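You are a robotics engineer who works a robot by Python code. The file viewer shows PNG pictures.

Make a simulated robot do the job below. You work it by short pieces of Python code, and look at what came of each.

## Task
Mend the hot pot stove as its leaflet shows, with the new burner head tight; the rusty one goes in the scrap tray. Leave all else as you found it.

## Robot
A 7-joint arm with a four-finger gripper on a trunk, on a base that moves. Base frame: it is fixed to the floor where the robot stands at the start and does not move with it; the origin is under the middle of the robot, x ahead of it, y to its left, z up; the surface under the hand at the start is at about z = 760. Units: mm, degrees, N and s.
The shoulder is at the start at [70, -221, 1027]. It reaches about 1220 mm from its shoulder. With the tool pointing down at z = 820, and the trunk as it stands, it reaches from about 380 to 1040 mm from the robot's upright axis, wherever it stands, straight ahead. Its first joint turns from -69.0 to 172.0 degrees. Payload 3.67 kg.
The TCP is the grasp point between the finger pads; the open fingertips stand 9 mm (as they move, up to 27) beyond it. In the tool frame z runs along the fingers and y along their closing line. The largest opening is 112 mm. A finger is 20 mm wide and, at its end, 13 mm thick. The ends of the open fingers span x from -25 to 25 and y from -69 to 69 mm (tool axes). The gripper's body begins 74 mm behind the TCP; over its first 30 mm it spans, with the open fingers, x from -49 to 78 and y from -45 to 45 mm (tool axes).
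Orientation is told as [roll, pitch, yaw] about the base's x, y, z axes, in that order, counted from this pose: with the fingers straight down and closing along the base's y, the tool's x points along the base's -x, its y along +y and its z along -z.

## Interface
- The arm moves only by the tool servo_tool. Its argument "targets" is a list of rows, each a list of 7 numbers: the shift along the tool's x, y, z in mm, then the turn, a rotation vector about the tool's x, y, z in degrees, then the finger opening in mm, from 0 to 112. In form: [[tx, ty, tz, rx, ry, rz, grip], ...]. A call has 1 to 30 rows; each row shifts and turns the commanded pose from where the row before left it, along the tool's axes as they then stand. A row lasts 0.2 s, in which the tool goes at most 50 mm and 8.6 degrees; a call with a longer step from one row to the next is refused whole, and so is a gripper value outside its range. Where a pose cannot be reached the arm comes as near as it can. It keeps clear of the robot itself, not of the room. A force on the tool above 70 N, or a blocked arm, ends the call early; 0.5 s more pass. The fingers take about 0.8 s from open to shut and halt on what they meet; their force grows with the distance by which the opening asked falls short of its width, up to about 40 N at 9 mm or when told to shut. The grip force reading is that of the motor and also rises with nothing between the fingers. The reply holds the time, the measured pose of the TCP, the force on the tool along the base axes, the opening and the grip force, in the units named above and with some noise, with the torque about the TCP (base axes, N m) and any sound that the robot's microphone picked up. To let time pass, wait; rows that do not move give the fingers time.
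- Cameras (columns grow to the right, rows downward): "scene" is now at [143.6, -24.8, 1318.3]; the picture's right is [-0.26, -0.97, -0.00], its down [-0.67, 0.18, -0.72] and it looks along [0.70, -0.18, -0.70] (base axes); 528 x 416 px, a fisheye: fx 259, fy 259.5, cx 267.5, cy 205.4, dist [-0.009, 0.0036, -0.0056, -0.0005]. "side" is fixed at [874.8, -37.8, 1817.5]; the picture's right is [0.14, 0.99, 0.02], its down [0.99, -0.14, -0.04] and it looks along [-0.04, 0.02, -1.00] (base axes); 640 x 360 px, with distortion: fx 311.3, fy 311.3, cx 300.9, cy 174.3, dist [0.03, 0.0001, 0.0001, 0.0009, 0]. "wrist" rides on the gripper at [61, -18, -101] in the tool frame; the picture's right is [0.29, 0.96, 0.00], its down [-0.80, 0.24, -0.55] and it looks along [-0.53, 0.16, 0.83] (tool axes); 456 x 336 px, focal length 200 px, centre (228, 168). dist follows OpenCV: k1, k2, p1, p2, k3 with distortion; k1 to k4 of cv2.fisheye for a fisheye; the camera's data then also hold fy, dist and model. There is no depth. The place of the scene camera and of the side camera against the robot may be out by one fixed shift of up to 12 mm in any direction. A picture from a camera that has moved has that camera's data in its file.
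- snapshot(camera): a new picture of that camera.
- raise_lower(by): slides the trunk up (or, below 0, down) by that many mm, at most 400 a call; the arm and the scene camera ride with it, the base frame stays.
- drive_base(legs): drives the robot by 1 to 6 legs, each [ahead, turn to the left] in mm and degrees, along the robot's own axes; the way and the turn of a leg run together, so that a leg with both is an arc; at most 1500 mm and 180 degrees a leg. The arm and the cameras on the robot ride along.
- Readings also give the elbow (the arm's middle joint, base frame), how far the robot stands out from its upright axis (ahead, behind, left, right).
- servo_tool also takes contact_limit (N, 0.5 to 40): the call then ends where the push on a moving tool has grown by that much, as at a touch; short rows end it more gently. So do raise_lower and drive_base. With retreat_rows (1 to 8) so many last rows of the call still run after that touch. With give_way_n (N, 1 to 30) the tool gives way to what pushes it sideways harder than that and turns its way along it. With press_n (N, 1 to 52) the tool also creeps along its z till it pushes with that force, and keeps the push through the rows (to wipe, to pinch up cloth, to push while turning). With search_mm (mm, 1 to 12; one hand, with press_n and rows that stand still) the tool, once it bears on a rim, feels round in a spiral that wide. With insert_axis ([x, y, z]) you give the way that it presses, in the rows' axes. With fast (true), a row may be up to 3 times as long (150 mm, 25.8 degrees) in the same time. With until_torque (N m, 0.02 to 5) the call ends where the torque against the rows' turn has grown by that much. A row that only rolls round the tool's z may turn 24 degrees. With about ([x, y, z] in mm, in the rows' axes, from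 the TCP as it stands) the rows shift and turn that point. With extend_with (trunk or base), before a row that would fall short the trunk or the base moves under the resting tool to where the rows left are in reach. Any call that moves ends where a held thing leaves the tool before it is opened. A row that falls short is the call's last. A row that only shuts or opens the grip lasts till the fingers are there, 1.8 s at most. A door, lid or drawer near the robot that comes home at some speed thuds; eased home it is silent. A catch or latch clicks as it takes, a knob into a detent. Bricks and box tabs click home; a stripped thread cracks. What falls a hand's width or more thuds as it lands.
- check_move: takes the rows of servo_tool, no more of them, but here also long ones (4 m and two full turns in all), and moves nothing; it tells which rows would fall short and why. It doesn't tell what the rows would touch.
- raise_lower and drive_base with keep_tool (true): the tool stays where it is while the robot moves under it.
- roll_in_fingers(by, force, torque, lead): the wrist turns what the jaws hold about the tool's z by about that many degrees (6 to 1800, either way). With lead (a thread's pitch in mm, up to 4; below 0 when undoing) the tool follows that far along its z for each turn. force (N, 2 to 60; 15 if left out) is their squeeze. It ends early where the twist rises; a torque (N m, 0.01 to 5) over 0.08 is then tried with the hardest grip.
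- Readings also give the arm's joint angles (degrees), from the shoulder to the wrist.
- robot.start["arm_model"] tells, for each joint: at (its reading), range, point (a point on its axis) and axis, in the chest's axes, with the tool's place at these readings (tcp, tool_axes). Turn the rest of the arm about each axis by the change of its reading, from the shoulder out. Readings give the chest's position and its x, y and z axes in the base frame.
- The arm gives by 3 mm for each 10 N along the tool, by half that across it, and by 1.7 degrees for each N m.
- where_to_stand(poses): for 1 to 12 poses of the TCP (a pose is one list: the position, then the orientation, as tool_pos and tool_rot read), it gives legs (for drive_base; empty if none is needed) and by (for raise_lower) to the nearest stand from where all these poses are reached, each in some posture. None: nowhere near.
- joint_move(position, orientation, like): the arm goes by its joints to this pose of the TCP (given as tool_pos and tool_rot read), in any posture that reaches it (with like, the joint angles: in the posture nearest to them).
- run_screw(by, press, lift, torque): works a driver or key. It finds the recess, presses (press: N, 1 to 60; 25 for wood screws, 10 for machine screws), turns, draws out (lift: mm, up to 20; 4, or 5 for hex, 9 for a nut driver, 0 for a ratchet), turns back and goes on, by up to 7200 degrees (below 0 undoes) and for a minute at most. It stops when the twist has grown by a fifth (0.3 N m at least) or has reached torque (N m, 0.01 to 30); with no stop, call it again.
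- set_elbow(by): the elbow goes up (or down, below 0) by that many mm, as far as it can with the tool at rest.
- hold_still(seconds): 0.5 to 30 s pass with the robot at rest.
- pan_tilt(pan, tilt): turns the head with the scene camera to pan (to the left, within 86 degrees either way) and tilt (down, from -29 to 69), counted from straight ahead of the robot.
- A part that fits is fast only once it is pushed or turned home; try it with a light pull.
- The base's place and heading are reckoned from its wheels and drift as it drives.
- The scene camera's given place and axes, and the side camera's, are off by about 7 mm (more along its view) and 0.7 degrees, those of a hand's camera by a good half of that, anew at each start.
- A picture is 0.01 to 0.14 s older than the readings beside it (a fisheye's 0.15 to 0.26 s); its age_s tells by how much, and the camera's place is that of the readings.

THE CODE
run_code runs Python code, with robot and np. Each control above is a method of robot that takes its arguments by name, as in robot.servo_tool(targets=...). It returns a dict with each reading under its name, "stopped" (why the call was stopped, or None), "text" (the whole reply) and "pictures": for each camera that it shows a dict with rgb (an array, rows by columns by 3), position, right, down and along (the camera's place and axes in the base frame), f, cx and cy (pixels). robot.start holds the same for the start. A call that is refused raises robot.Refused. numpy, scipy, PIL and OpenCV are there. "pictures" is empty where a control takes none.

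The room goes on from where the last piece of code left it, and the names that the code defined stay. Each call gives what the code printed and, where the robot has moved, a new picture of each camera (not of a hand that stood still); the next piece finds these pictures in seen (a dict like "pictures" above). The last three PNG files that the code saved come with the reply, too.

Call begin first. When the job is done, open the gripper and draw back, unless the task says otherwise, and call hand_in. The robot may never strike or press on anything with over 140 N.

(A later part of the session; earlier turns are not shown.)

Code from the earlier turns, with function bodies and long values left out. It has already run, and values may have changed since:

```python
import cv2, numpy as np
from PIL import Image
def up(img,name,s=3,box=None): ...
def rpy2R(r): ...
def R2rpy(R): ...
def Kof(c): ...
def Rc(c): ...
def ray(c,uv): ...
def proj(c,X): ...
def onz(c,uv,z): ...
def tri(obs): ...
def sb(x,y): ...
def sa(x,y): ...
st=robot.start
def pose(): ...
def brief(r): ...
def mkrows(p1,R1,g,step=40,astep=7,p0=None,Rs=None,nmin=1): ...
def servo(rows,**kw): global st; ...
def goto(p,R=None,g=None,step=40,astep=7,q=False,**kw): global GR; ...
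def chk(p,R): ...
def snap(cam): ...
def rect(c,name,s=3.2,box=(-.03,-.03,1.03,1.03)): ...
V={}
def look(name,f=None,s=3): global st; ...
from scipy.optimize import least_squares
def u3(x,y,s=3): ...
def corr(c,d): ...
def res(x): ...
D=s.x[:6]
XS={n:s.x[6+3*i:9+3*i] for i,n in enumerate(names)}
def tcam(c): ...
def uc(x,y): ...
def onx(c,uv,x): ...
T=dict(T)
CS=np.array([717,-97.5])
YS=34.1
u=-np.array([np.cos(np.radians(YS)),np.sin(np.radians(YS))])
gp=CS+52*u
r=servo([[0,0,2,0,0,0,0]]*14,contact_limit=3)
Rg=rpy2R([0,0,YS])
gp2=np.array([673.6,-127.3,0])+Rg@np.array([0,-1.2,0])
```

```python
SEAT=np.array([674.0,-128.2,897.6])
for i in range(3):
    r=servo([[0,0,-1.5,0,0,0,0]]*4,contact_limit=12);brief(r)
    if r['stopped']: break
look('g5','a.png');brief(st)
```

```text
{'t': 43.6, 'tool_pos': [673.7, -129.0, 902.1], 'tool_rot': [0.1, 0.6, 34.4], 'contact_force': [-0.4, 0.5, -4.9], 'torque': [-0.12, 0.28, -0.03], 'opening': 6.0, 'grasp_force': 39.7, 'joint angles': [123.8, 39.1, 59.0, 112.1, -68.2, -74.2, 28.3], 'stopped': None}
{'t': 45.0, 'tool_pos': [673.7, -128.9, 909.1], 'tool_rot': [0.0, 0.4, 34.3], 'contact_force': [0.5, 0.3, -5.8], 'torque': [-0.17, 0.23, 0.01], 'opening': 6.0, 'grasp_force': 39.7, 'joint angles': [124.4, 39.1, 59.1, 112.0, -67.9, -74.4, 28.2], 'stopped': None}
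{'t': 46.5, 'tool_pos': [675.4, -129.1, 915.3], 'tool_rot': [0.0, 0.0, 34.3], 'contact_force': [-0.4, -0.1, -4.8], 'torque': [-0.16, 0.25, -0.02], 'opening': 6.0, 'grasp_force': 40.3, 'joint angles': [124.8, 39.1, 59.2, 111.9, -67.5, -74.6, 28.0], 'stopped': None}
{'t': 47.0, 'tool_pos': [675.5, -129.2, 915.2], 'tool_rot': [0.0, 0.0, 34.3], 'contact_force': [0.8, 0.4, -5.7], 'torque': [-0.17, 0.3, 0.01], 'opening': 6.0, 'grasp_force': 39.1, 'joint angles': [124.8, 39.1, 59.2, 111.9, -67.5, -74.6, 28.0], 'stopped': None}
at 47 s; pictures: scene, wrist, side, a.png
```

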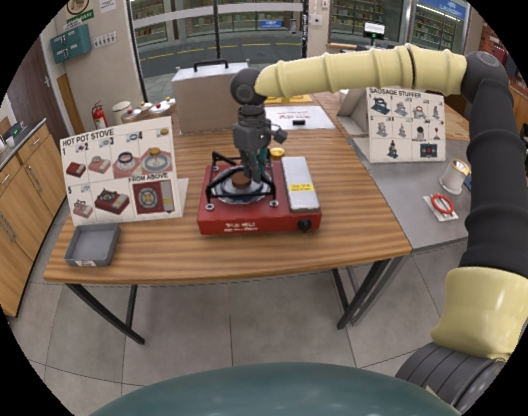

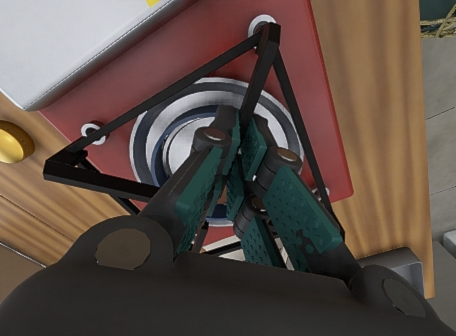

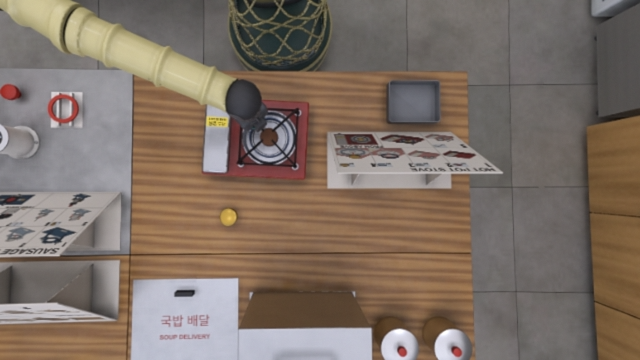

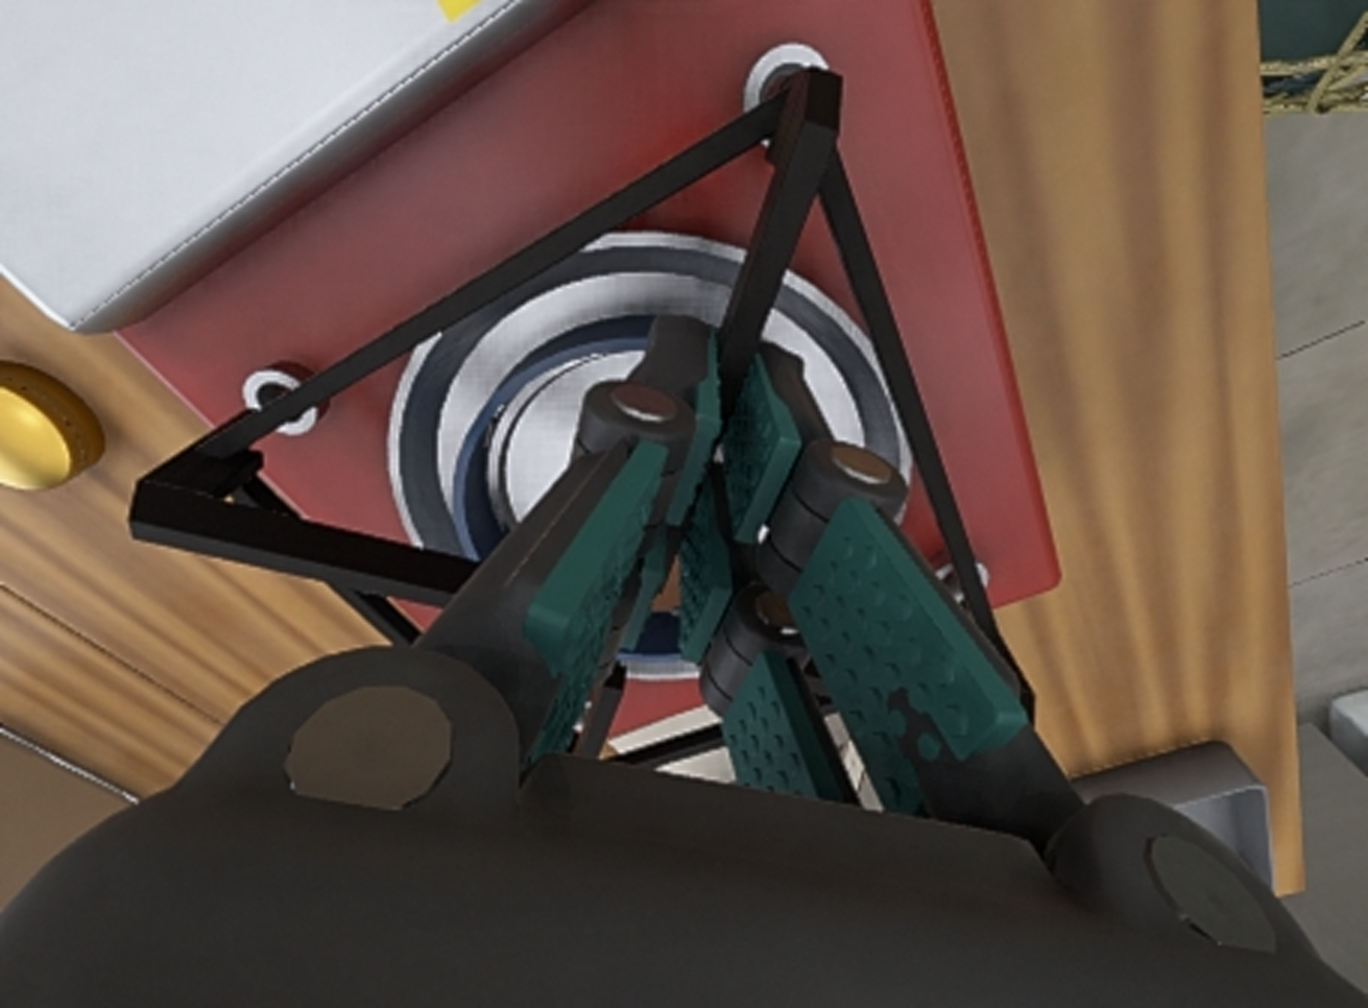

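```python
goto([675,-129,975],Rg,step=12)
PARK=np.array([940,-115.])
chk([*PARK,825],Rg)
s=snap('side');im=cv2.resize(s['rgb'],None,fx=3,fy=3,interpolation=cv2.INTER_CUBIC)
for k in ['sFR','sFL','sBR','sBL']:
    X=XS[k].copy();q=proj(s,X)[0]*3+1;cv2.circle(im,tuple(q.astype(int)),6,(0,255,0),1)
    X[:2]+=PARK-SEAT[:2];X[2]=760;q=proj(s,X)[0]*3+1;cv2.circle(im,tuple(q.astype(int)),8,(0,0,255),2)
Image.fromarray(im[150:950,350:1500]).save('a.png')
```

```text
{'t': 48.5, 'tool_pos': [672.5, -128.9, 975.2], 'tool_rot': [0.0, 0.0, 34.3], 'contact_force': [0.6, -0.2, -5.1], 'torque': [-0.17, 0.21, 0.02], 'opening': 6.0, 'grasp_force': 39.6, 'joint angles': [127.8, 39.4, 62.0, 110.3, -63.8, -79.2, 26.8], 'stopped': None}
every row is in reach
at 49 s; pictures: scene, wrist, side, a.png
```

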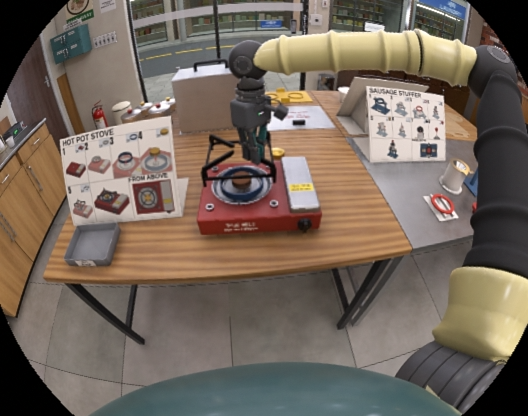

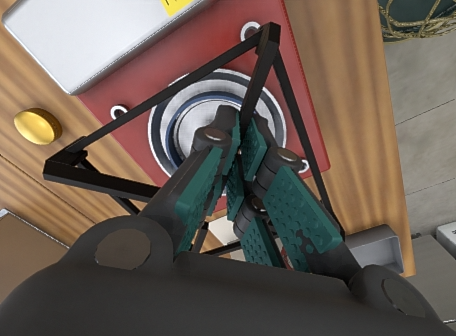

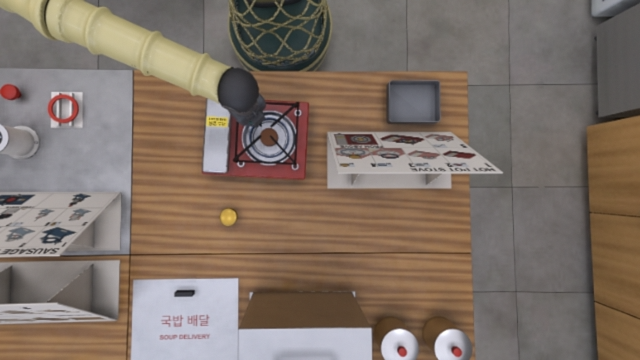

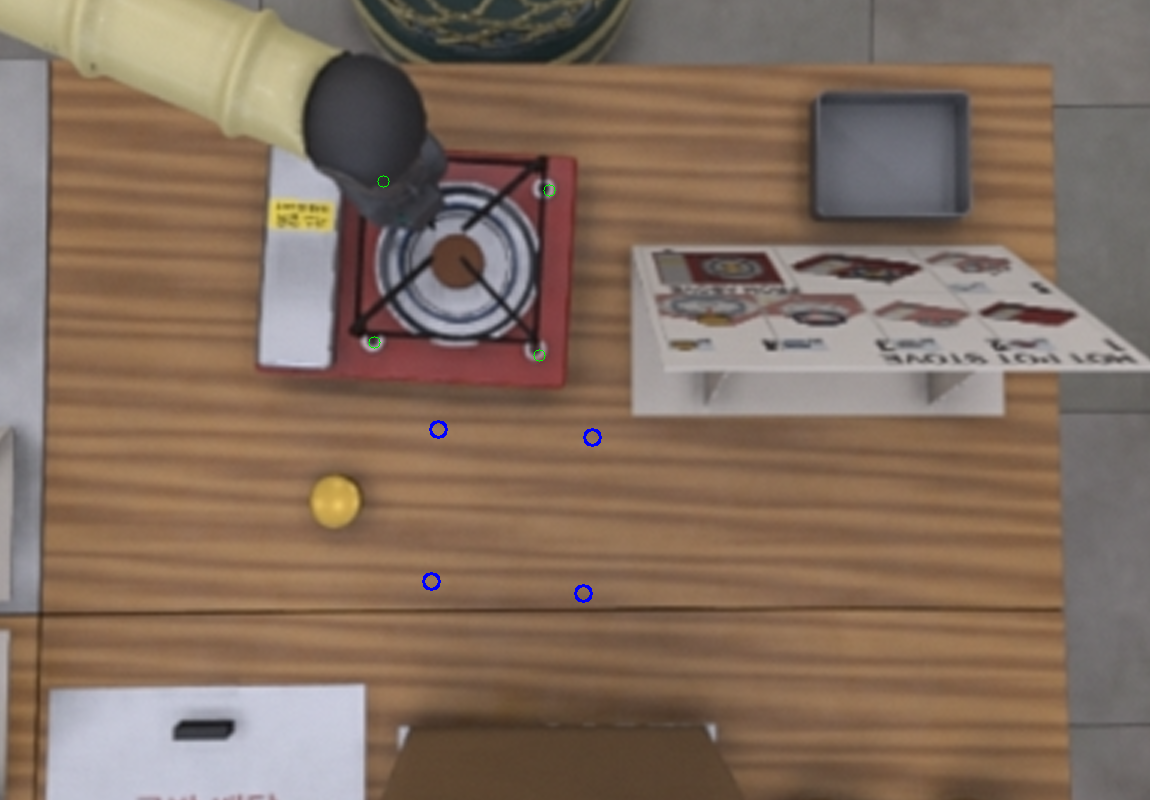

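```python
goto([*PARK,975],Rg,step=20)
goto([*PARK,850],Rg,step=15)
look('p1');brief(st)
r=servo([[0,0,1.5,0,0,0,0]]*26,contact_limit=4);brief(r)
look('p2','a.png');brief(st)
```

```text
{'t': 52.4, 'tool_pos': [940.6, -114.2, 974.8], 'tool_rot': [-0.1, 0.0, 33.9], 'contact_force': [-0.5, 0.8, -5.7], 'torque': [-0.16, 0.24, -0.01], 'opening': 6.0, 'grasp_force': 40.0, 'joint angles': [114.5, 19.9, 62.7, 62.4, -61.3, -85.4, 1.9], 'stopped': None}
{'t': 54.6, 'tool_pos': [939.9, -116.7, 850.2], 'tool_rot': [-0.1, 0.0, 33.9], 'contact_force': [0.3, 0.9, -6.0], 'torque': [-0.16, 0.23, 0.02], 'opening': 6.0, 'grasp_force': 39.6, 'joint angles': [108.5, 21.3, 60.6, 66.6, -64.9, -77.3, 4.1], 'stopped': None}
{'t': 55.1, 'tool_pos': [939.7, -116.6, 850.5], 'tool_rot': [-0.1, 0.0, 33.9], 'contact_force': [-0.8, 0.4, -5.3], 'torque': [-0.17, 0.25, -0.02], 'opening': 6.0, 'grasp_force': 39.4, 'joint angles': [108.5, 21.3, 60.6, 66.6, -64.9, -77.3, 4.1], 'stopped': None}
{'t': 59.6, 'tool_pos': [940.7, -115.3, 824.8], 'tool_rot': [0.2, -0.3, 33.9], 'contact_force': [-0.2, -0.7, -2.4], 'torque': [0.12, -0.08, 0.08], 'opening': 6.0, 'grasp_force': 39.8, 'joint angles': [107.2, 21.0, 59.6, 66.6, -64.8, -75.2, 4.1], 'stopped': "stopped in row 20: the force on the tool changed by as much as was asked; the commanded pose now lies on the row's line, as far along as the tool got"}
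{'t': 60.1, 'tool_pos': [940.7, -115.3, 824.8], 'tool_rot': [0.2, -0.3, 33.9], 'contact_force': [-0.5, 0.5, -5.2], 'torque': [-0.12, 0.23, -0.03], 'opening': 6.0, 'grasp_force': 39.3, 'joint angles': [107.2, 21.0, 59.6, 66.7, -64.8, -75.2, 4.1], 'stopped': None}
at 60 s; pictures: scene, wrist, side, a.png
```

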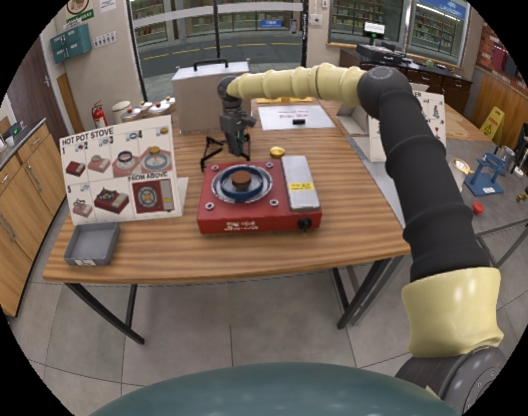

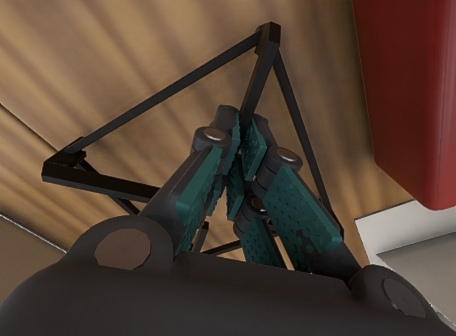

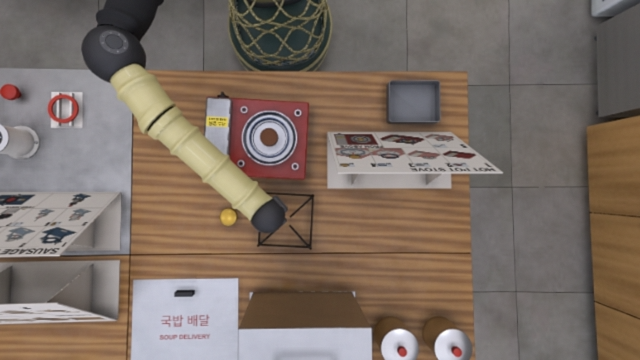

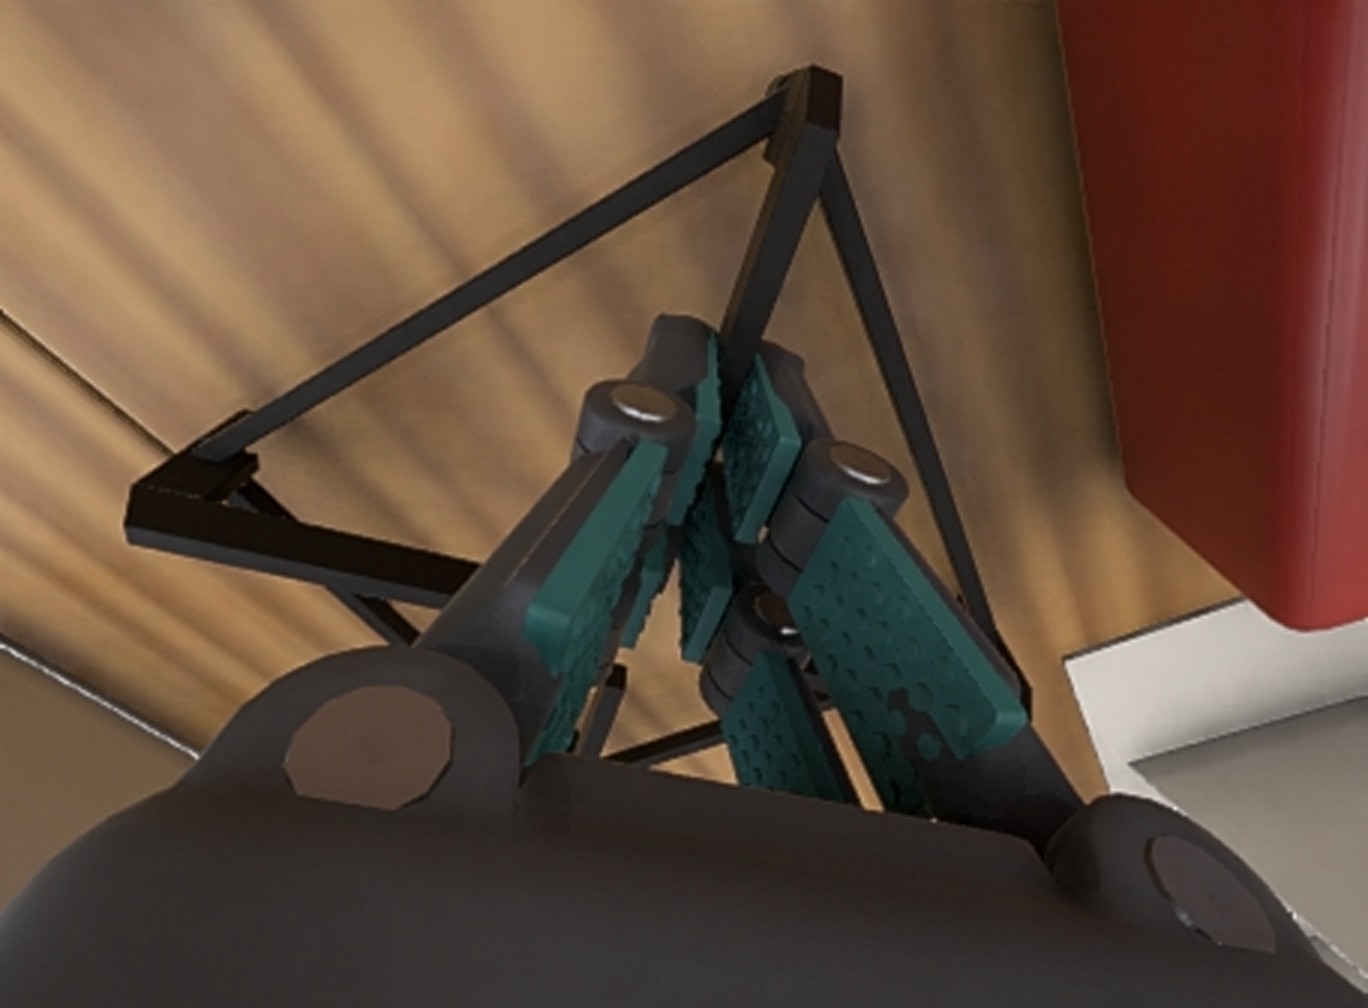

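```python
r=servo([[0,0,0.6,0,0,0,0]]*2+[[0,0,0,0,0,0,0]]*3);brief(r)
look('p3');brief(st)
PARKP=np.array(st['tool_pos']);PARKR=st['tool_rot']
servo([[0,0,0,0,0,0,10],[0,0,0,0,0,0,22]]);GR=22
look('p4','a.png');brief(st)
goto([*PARKP[:2],880],Rg,step=10)
goto([*PARKP[:2],960],Rg,g=112)
look('p5','b.png')
```

```text
{'t': 61.2, 'tool_pos': [940.2, -115.4, 824.8], 'tool_rot': [0.1, -0.4, 34.0], 'contact_force': [1.0, 0.2, -0.6], 'torque': [-0.27, 0.41, -0.02], 'opening': 6.0, 'grasp_force': 39.5, 'joint angles': [107.3, 21.1, 59.5, 66.9, -64.9, -75.0, 4.2], 'stopped': None}
{'t': 61.7, 'tool_pos': [940.6, -115.3, 824.8], 'tool_rot': [0.1, -0.5, 34.0], 'contact_force': [0.5, 0.0, -3.4], 'torque': [0.16, -0.19, 0.0], 'opening': 6.0, 'grasp_force': 39.6, 'joint angles': [107.3, 21.2, 59.5, 67.0, -64.9, -74.9, 4.2], 'stopped': None}
{'t': 63.0, 'tool_pos': [940.6, -115.3, 823.6], 'tool_rot': [0.0, 0.1, 33.8], 'contact_force': [-0.2, -0.5, 0.1], 'torque': [-0.02, 0.01, -0.01], 'opening': 21.9, 'grasp_force': 0.1, 'joint angles': [107.3, 20.9, 59.3, 66.6, -64.8, -75.3, 4.1], 'stopped': None}
{'t': 64.7, 'tool_pos': [941.2, -115.6, 879.6], 'tool_rot': [0.1, 0.0, 34.4], 'contact_force': [0.2, -0.3, 0.6], 'torque': [-0.03, 0.01, -0.02], 'opening': 21.9, 'grasp_force': 0.0, 'joint angles': [110.3, 20.7, 60.3, 65.5, -63.1, -79.0, 2.7], 'stopped': None}
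{'t': 65.7, 'tool_pos': [939.6, -115.2, 961.8], 'tool_rot': [0.1, 0.0, 33.8], 'contact_force': [0.6, -0.3, -0.1], 'torque': [0.03, 0.01, 0.0], 'opening': 111.5, 'grasp_force': 0.1, 'joint angles': [114.6, 20.2, 61.3, 63.5, -60.5, -83.9, 2.0], 'stopped': None}
at 66 s; pictures: scene, wrist, side, a.png, b.png
```

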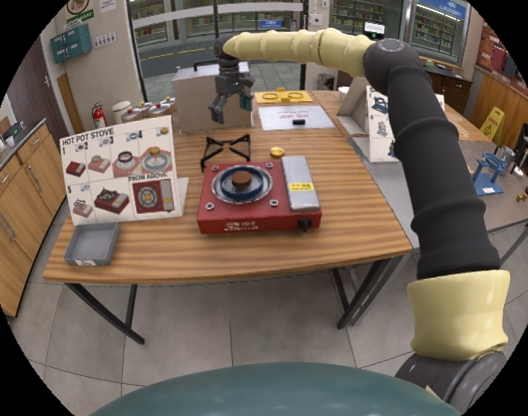

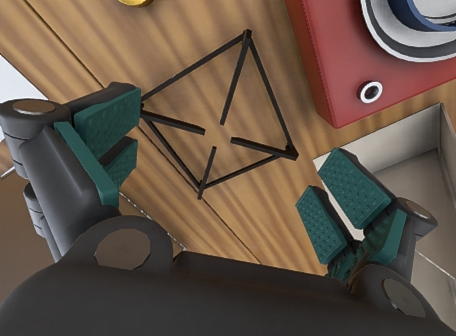

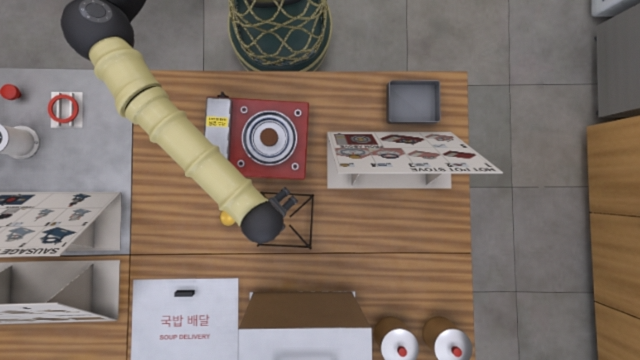

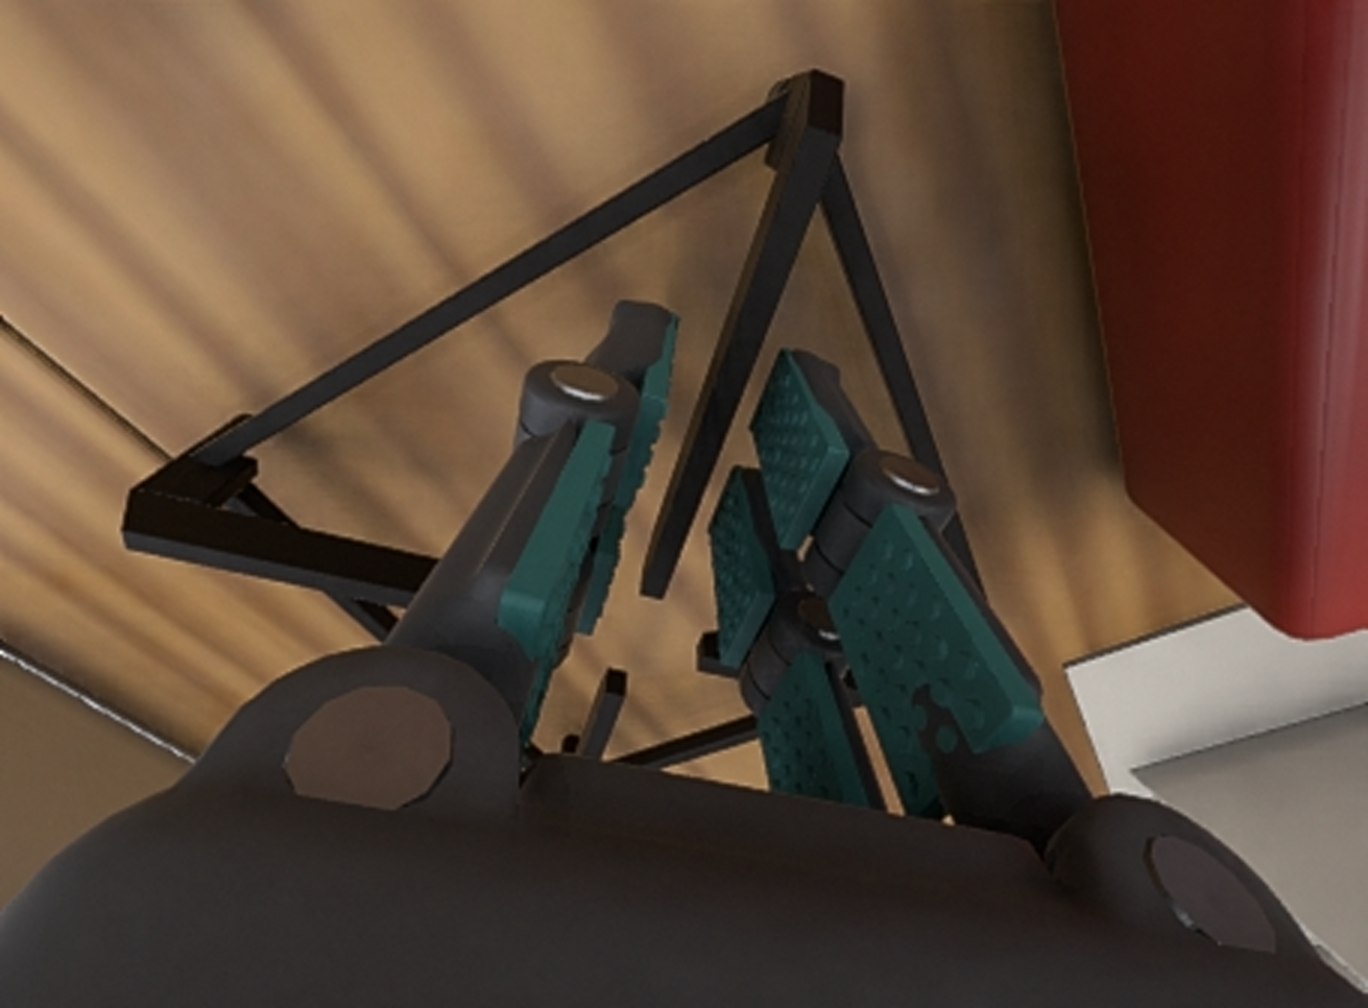

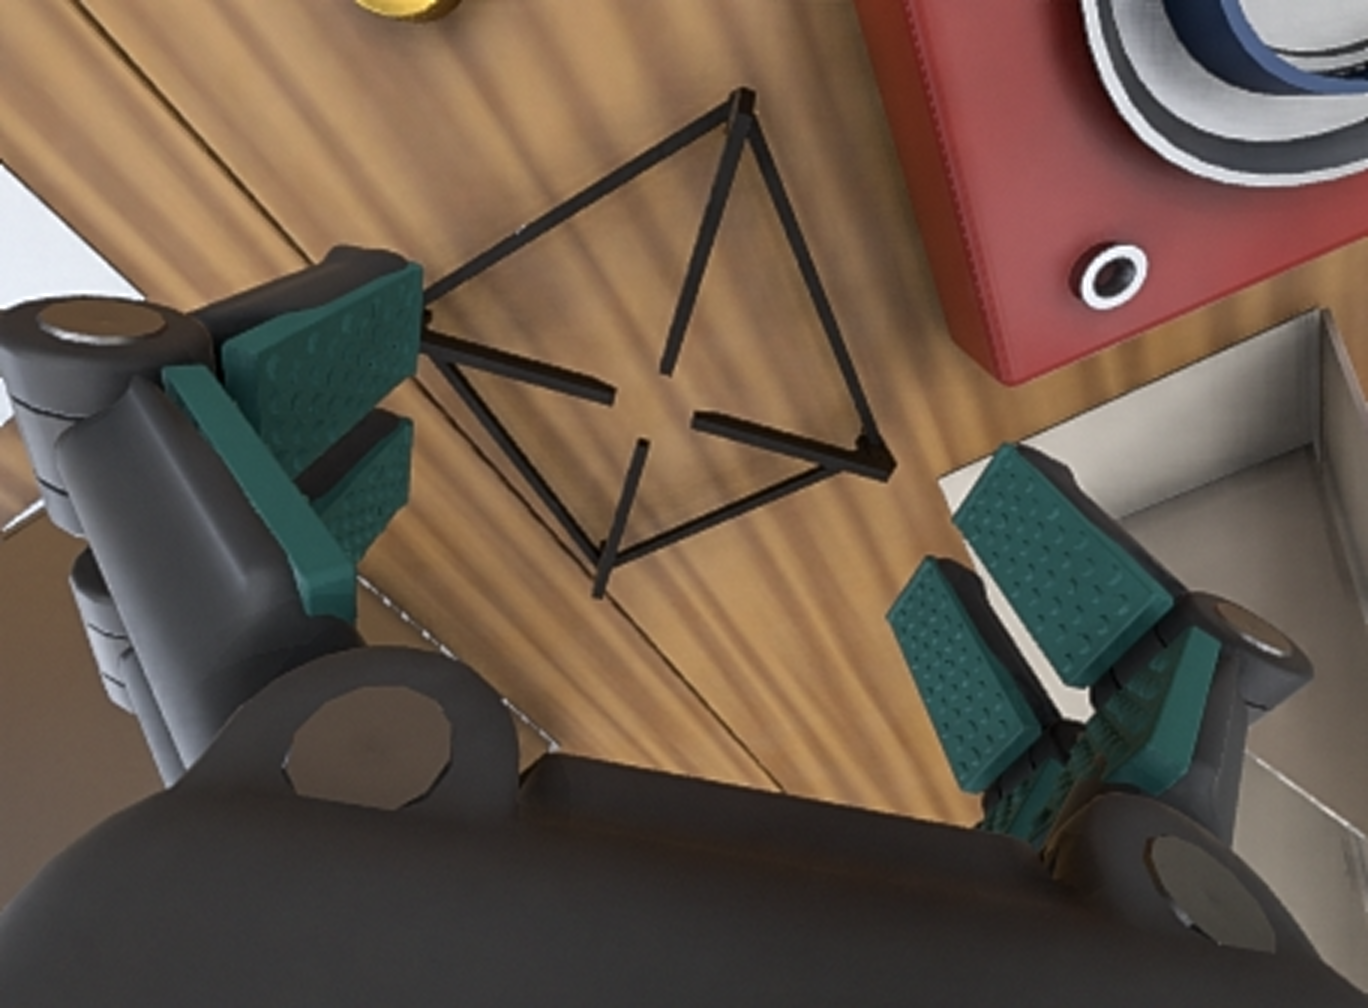

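```python
goto([717,-97.5,980],[0,0,34],q=True)
i=0
for z,yaws in [(980,[34,80,125]),(900,[125,80,35,-10,-55,-100]),(980,[-100,-55,-10])]:
    for y in yaws:
        goto([717,-97.5,z],[0,0,y],q=True);look('h%d'%i);i+=1
        if st['stopped']: print(st['stopped'])
for p,r in [([700,-97,930],[0,25,-10]),([680,-97,920],[0,-25,-10]),([717,-97,930],[25,0,-10]),([717,-97,930],[-20,0,-10])]:
    goto(p,r,q=True);look('h%d'%i);i+=1
goto([717,-97.5,930],[0,0,-10])
def sheet(keys,name,cols=4,s=1):
    ims=[cv2.resize(V[k]['rgb'],None,fx=s,fy=s,interpolation=cv2.INTER_CUBIC) for k in keys]
    while len(ims)%cols: ims.append(ims[0]*0)
    Image.fromarray(np.vstack([np.hstack(ims[j:j+cols]) for j in range(0,len(ims),cols)])).save(name)
sheet(['h%d'%j for j in range(i)],'a.png')
up(V['h13'],'b.png')
```

```text
{'t': 103.3, 'tool_pos': [717.2, -96.6, 930.3], 'tool_rot': [0.3, 0.2, -9.9], 'contact_force': [-0.1, 0.7, -0.1], 'torque': [-0.03, 0.02, -0.02], 'opening': 111.5, 'grasp_force': 0.1, 'joint angles': [126.3, 32.8, 56.9, 104.4, -62.5, -72.9, 68.5], 'stopped': None}
at 103 s; pictures: scene, wrist, side, a.png, b.png
```

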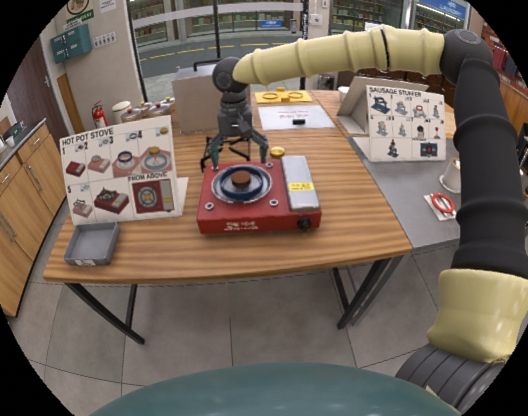

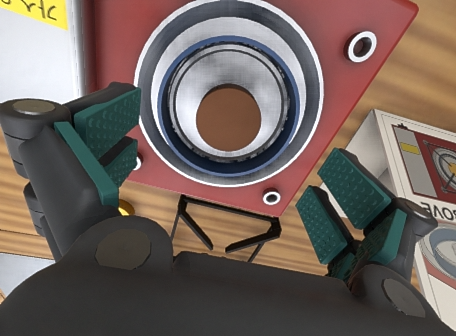

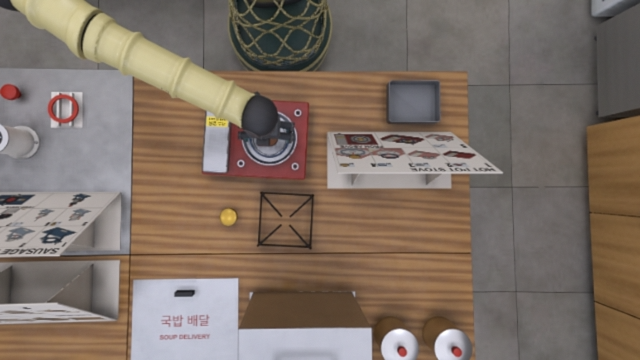

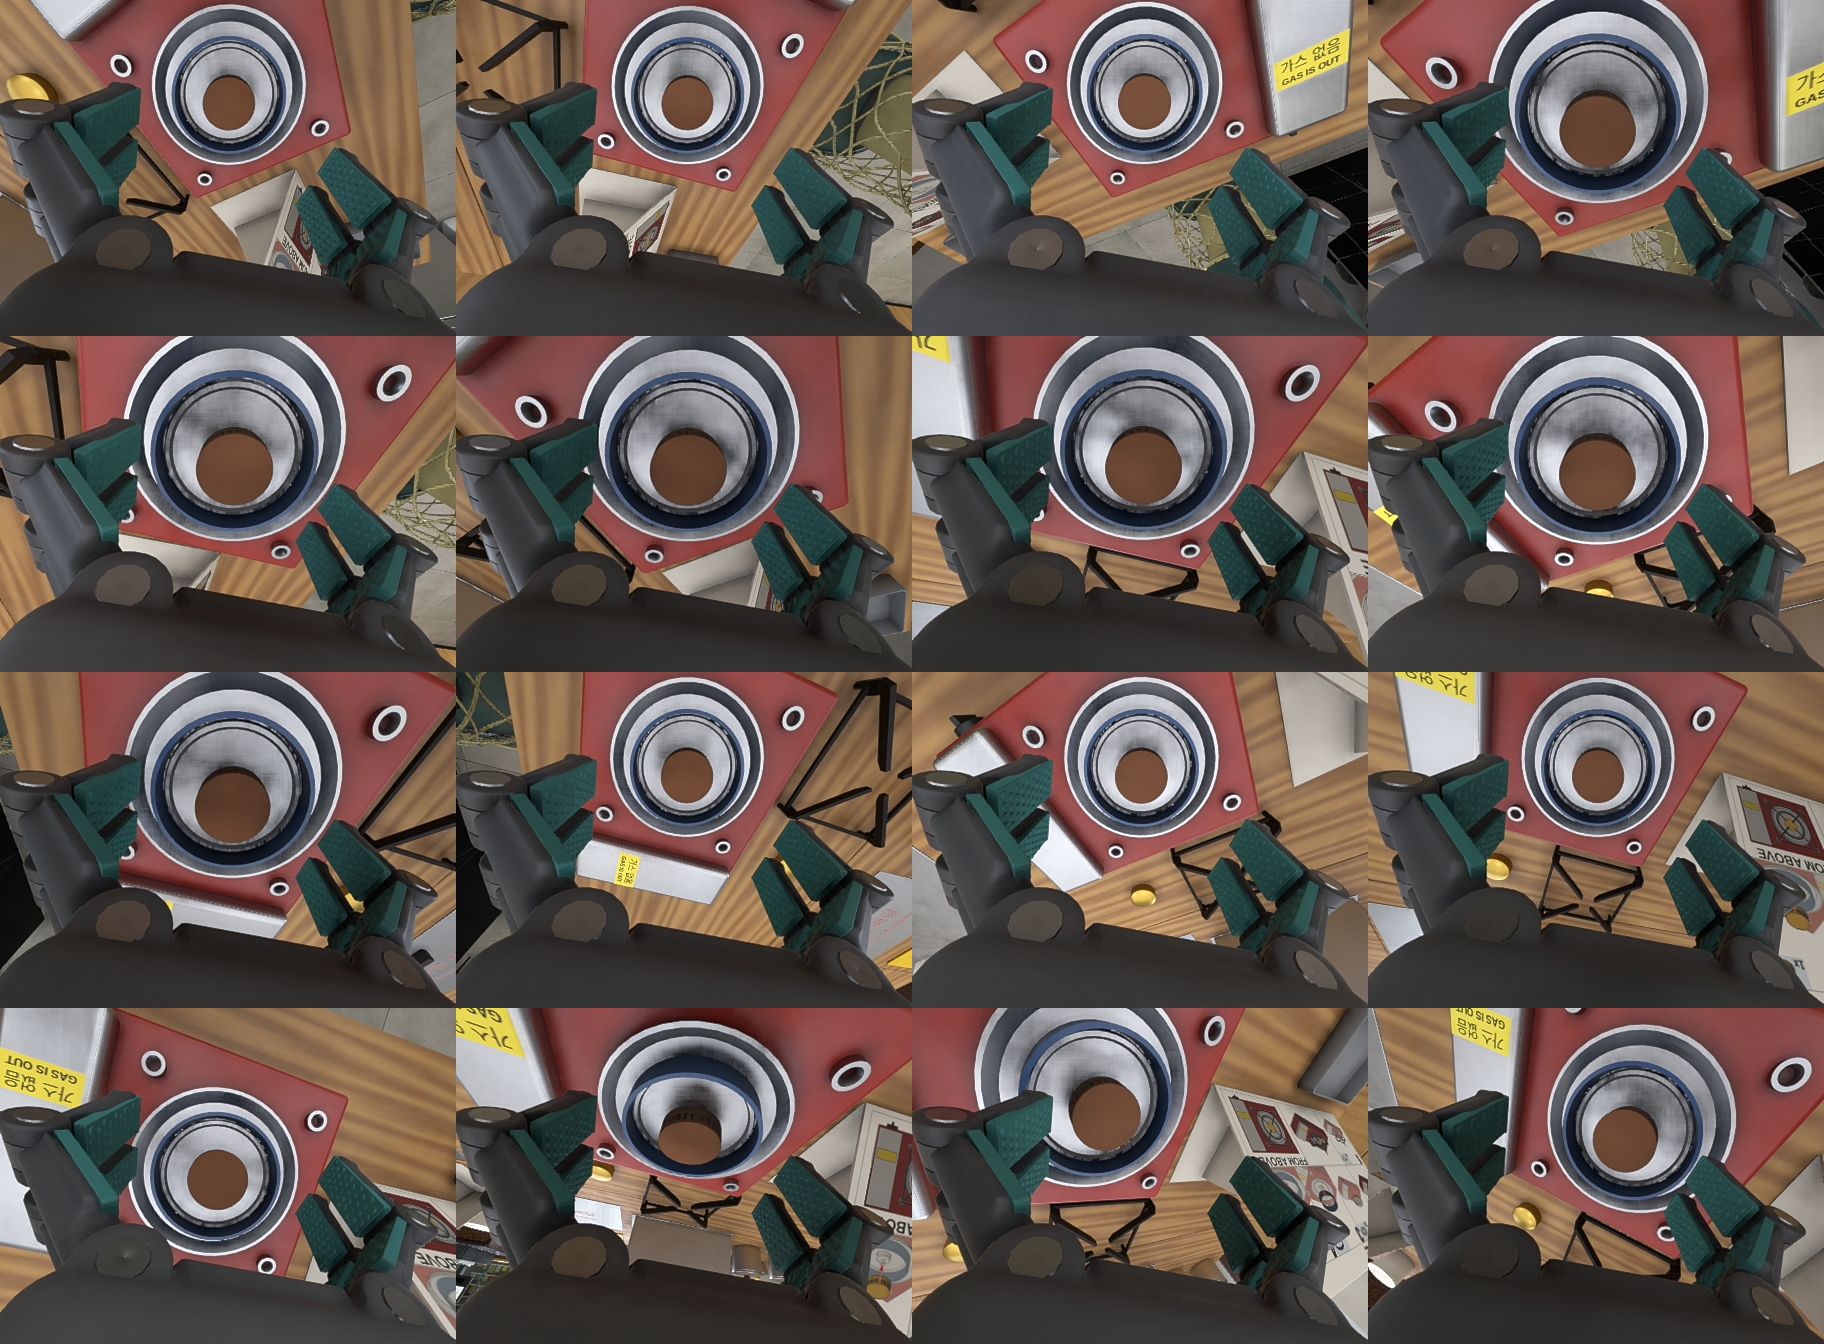

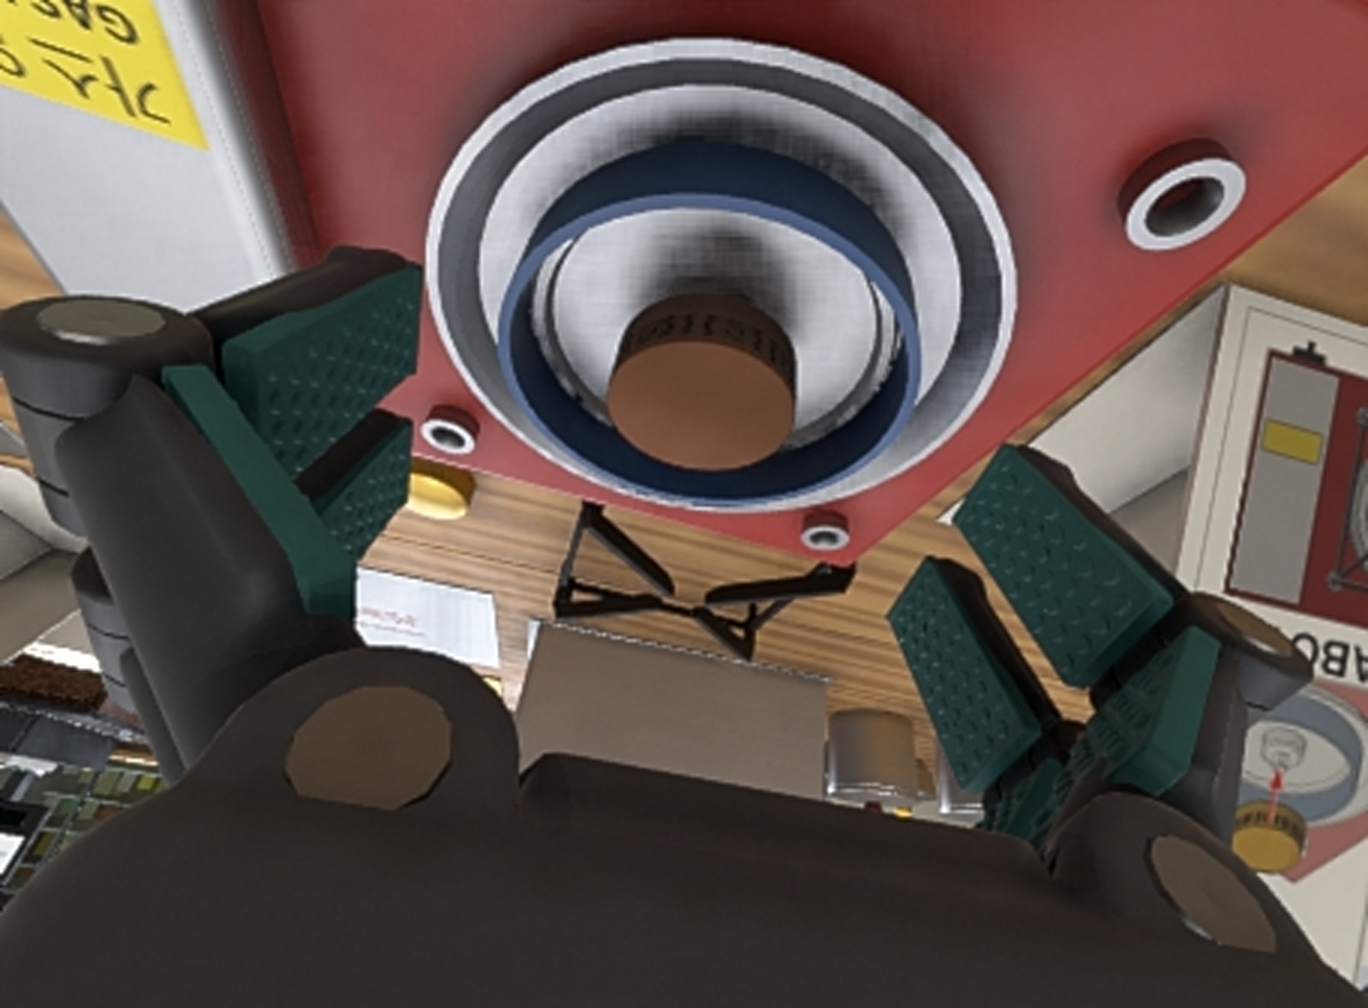

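```python
from scipy.ndimage import map_coordinates, gaussian_filter
HK=['h%d'%j for j in range(16)]
# mask of the open gripper
gm=np.zeros((336,456),np.uint8)
poly=np.array([(0,300),(190,285),(330,235),(430,255),(425,510),(365,570),(365,640),(520,700),(540,745),(975,815),(880,620),(925,545),(945,510),(1000,435),(1050,450),(1200,580),(1325,660),(1250,720),(1250,860),(1368,980),(1368,1008),(0,1008)])/3
cv2.fillPoly(gm,[poly.astype(np.int32)],1);gm=cv2.dilate(gm,np.ones((5,5),np.uint8))
def circ(C,r,n=48):
    a=np.linspace(0,2*np.pi,n,endpoint=False);return np.array(C)+r*np.c_[np.cos(a),np.sin(a),0*a]
def feat(img,kind):
    f=img.astype(float)
    if kind=='brown': return f[...,0]-f[...,2]
    if kind=='white': return f[...,1]
    if kind=='blue': return f[...,2]-f[...,0]
    if kind=='gold': return f[...,1]-f[...,2]
def edges(c,C,r,kind,w,n=48,mask=gm,thr=8):
    f=gaussian_filter(feat(c['rgb'],kind),0.6)
    p=proj(c,circ(C,r,n));t=np.roll(p,-1,0)-np.roll(p,1,0);nn=np.c_[t[:,1],-t[:,0]];nn/=np.linalg.norm(nn,axis=1)[:,None]
    nn*=np.sign(np.sum(nn*(p-p.mean(0)),1))[:,None]
    ts=np.arange(-w,w+.01,.1);out=[]
    for a,b in zip(p,nn):
        q=a+ts[:,None]*b
        if q.min()<2 or q[:,0].max()>453 or q[:,1].max()>333: continue
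        if mask is not None and mask[q[:,1].astype(int),q[:,0].astype(int)].any(): continue
        v=map_coordinates(f,[q[:,1],q[:,0]],order=1)
        g=-np.gradient(gaussian_filter(v,4),.1);k=g.argmax()
        if g[k]>thr and 2<k<len(ts)-3: out.append(q[k])
    return np.array(out).reshape(-1,2)
def cres(c,pts,C,r):
    if len(pts)==0: return np.zeros(0)
    d=np.c_[(pts-[c['cx'],c['cy']])/c['f'],np.ones(len(pts))]@Rc(c).T
    s=(C[2]-c['position'][2])/d[:,2];X=c['position']+d*s[:,None]
    return (np.linalg.norm(X[:,:2]-C[:2],axis=1)-r)*c['f']/s
CI={'head':([717,-97.5,865,28],'brown',48),'pan':([717,-97.5,845,86],'white',72),'ring':([717,-97.5,858,56],'blue',0),
'sFR':([614.7,-167,841,10.5],'white',16),'sFL':([647.6,4,841,10.5],'white',16),'sBR':([786,-200,841,10.5],'white',16),'sBL':([819,-29,841,10.5],'white',16)}
CI.pop('ring')
CN=list(CI);par=np.array([CI[n][0] for n in CN],float);D2=D.copy();PV=np.zeros((len(HK),6))
for it,w in enumerate([6,4,2.5,2]):
    E={(k,n):edges(corr(V[k],D2+PV[j]),par[i,:3],par[i,3],CI[n][1],w if n in('head','pan') else min(w,4),CI[n][2]) for j,k in enumerate(HK) for i,n in enumerate(CN)}
    def res(x):
        d=x[:6];pp=x[6:6+4*len(CN)].reshape(-1,4);pv=x[6+4*len(CN):].reshape(-1,6);r=[]
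        for j,k in enumerate(HK):
            c=corr(V[k],d+pv[j])
            for i,n in enumerate(CN): r.append(cres(c,E[k,n],pp[i,:3],pp[i,3])/0.4)
        return np.concatenate(r+[d[:3]/3,d[3:]/.4,(pv[:,:3]/.4).ravel(),(pv[:,3:]/.1).ravel()])
    s=least_squares(res,np.r_[D2,par.ravel(),PV.ravel()],loss='soft_l1',max_nfev=12)
    D2=s.x[:6];par=s.x[6:6+4*len(CN)].reshape(-1,4);PV=s.x[6+4*len(CN):].reshape(-1,6)
    print(it,D2,np.median(abs(s.fun))*.4)
for n,p in zip(CN,par): print(n,p)
print(np.sqrt(np.diag(np.linalg.inv(s.jac.T@s.jac)))[:10]);print(PV.std(0))
```

```text
0 [-2.34  1.49 -0.08  0.38  0.15 -0.43] 0.16713615041905583
1 [-2.24 -0.1   6.21  0.45  0.13 -0.43] 0.15186657912624094
2 [-2.26 -0.08  6.13  0.45  0.13 -0.43] 0.13814152243866337
3 [-2.26 -0.08  6.16  0.45  0.13 -0.44] 0.14117423328752976
head [717.29 -98.17 863.38  27.42]
pan [717.31 -98.03 844.13  84.84]
sFR [ 619.31 -164.09  841.09   10.46]
sFL [651.06   0.85 839.42  10.59]
sBR [ 783.7  -196.46  839.59   10.59]
sBL [815.95 -31.71 839.51  10.59]
[0.26 0.49 0.96 0.05 0.1  0.14 0.18 0.18 0.93 0.14]
[0.27 0.67 0.85 0.1  0.07 0.08]
at 103 s; pictures: none, as the robot has not moved
```

```python
print(PV)
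T2=corr(T,D2);print(T2['position'])
for g,L,Rr in [(112,u3(419,265),[u3(1005,446),u3(953,520),u3(931,558),u3(888,615)]),(56,uc(346,143),[uc(566,212),uc(533,272),uc(518,305),uc(492,353)]),(6,uc(447,176),[uc(476,185),uc(452,250),uc(441,285),uc(416,337)])]:
    print(g,onx(T2,L,25),[onx(T2,p,x) for p,x in zip(Rr,[25,5,-5,-25])])
def overlay(c,circs,name,s=4,box=None):
    im=cv2.resize(c['rgb'],None,fx=s,fy=s,interpolation=cv2.INTER_CUBIC)
    for C,r,col in circs:
        for q in (proj(c,circ(C,r,60))+.5)*s-.5: cv2.circle(im,(int(round(q[0])),int(round(q[1]))),1,col,-1)
    if box: im=im[box[1]*s:box[3]*s,box[0]*s:box[2]*s]
    if name: Image.fromarray(im).save(name)
    return im
H=np.array([717.3,-98.1])
cs=[([*H,863.4],27.4,(0,255,0)),([*H,843.4],27.4,(0,255,255)),([*H,858],56,(255,255,0))]
overlay(corr(V['h13'],D2+PV[13]),cs,'a.png',6,(130,0,350,180))
overlay(corr(V['s5'],D2),cs,'b.png',7,(130,90,310,210))
```

```text
[[-0.12  0.17  1.27  0.03 -0.07  0.15]
 [ 0.15  1.6   1.01  0.04 -0.03  0.02]
 [-0.08  0.03 -0.06  0.11 -0.05  0.11]
 [ 0.28  0.03 -1.4  -0.08 -0.04  0.07]
 [-0.33 -0.14 -1.68 -0.08 -0.02  0.01]
 [-0.35  0.19  0.34 -0.14 -0.    0.08]
 [ 0.17 -0.81  1.01  0.02  0.02 -0.01]
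 [ 0.07  0.14 -1.2   0.03  0.02 -0.05]
 [ 0.31 -0.18  0.2  -0.04  0.01 -0.17]
 [-0.05  0.62  0.    0.11  0.01 -0.15]
 [-0.43 -0.12  1.04  0.17 -0.04  0.02]
 [-0.11  1.46  0.12  0.07 -0.03 -0.03]
 [ 0.01 -0.3  -0.03 -0.02  0.04 -0.03]
 [-0.07 -1.12 -0.65 -0.18  0.14 -0.04]
 [ 0.71  0.02 -0.19 -0.16  0.01  0.02]
 [ 0.   -0.35 -0.34  0.05  0.2  -0.04]]
[ 56.55 -19.8  -95.93]
112 [ 25.   -54.06   3.45] [array([25.  , 50.97,  1.95]), array([ 5.  , 54.42,  7.27]), array([-5.  , 54.79,  6.76]), array([-25.  ,  55.78,   9.49])]
56 [ 25.   -27.77  18.77] [array([25.  , 26.  , 18.41]), array([ 5.  , 27.75, 25.1 ]), array([-5.  , 27.33, 23.33]), array([-25.  ,  27.9 ,  26.72])]
6 [25.   -4.09 17.57] [array([25.  ,  2.97, 17.59]), array([ 5.  ,  4.41, 24.3 ]), array([-5.  ,  4.65, 22.69]), array([-25.  ,   3.61,  24.96])]
at 103 s; pictures: a.png, b.png
```

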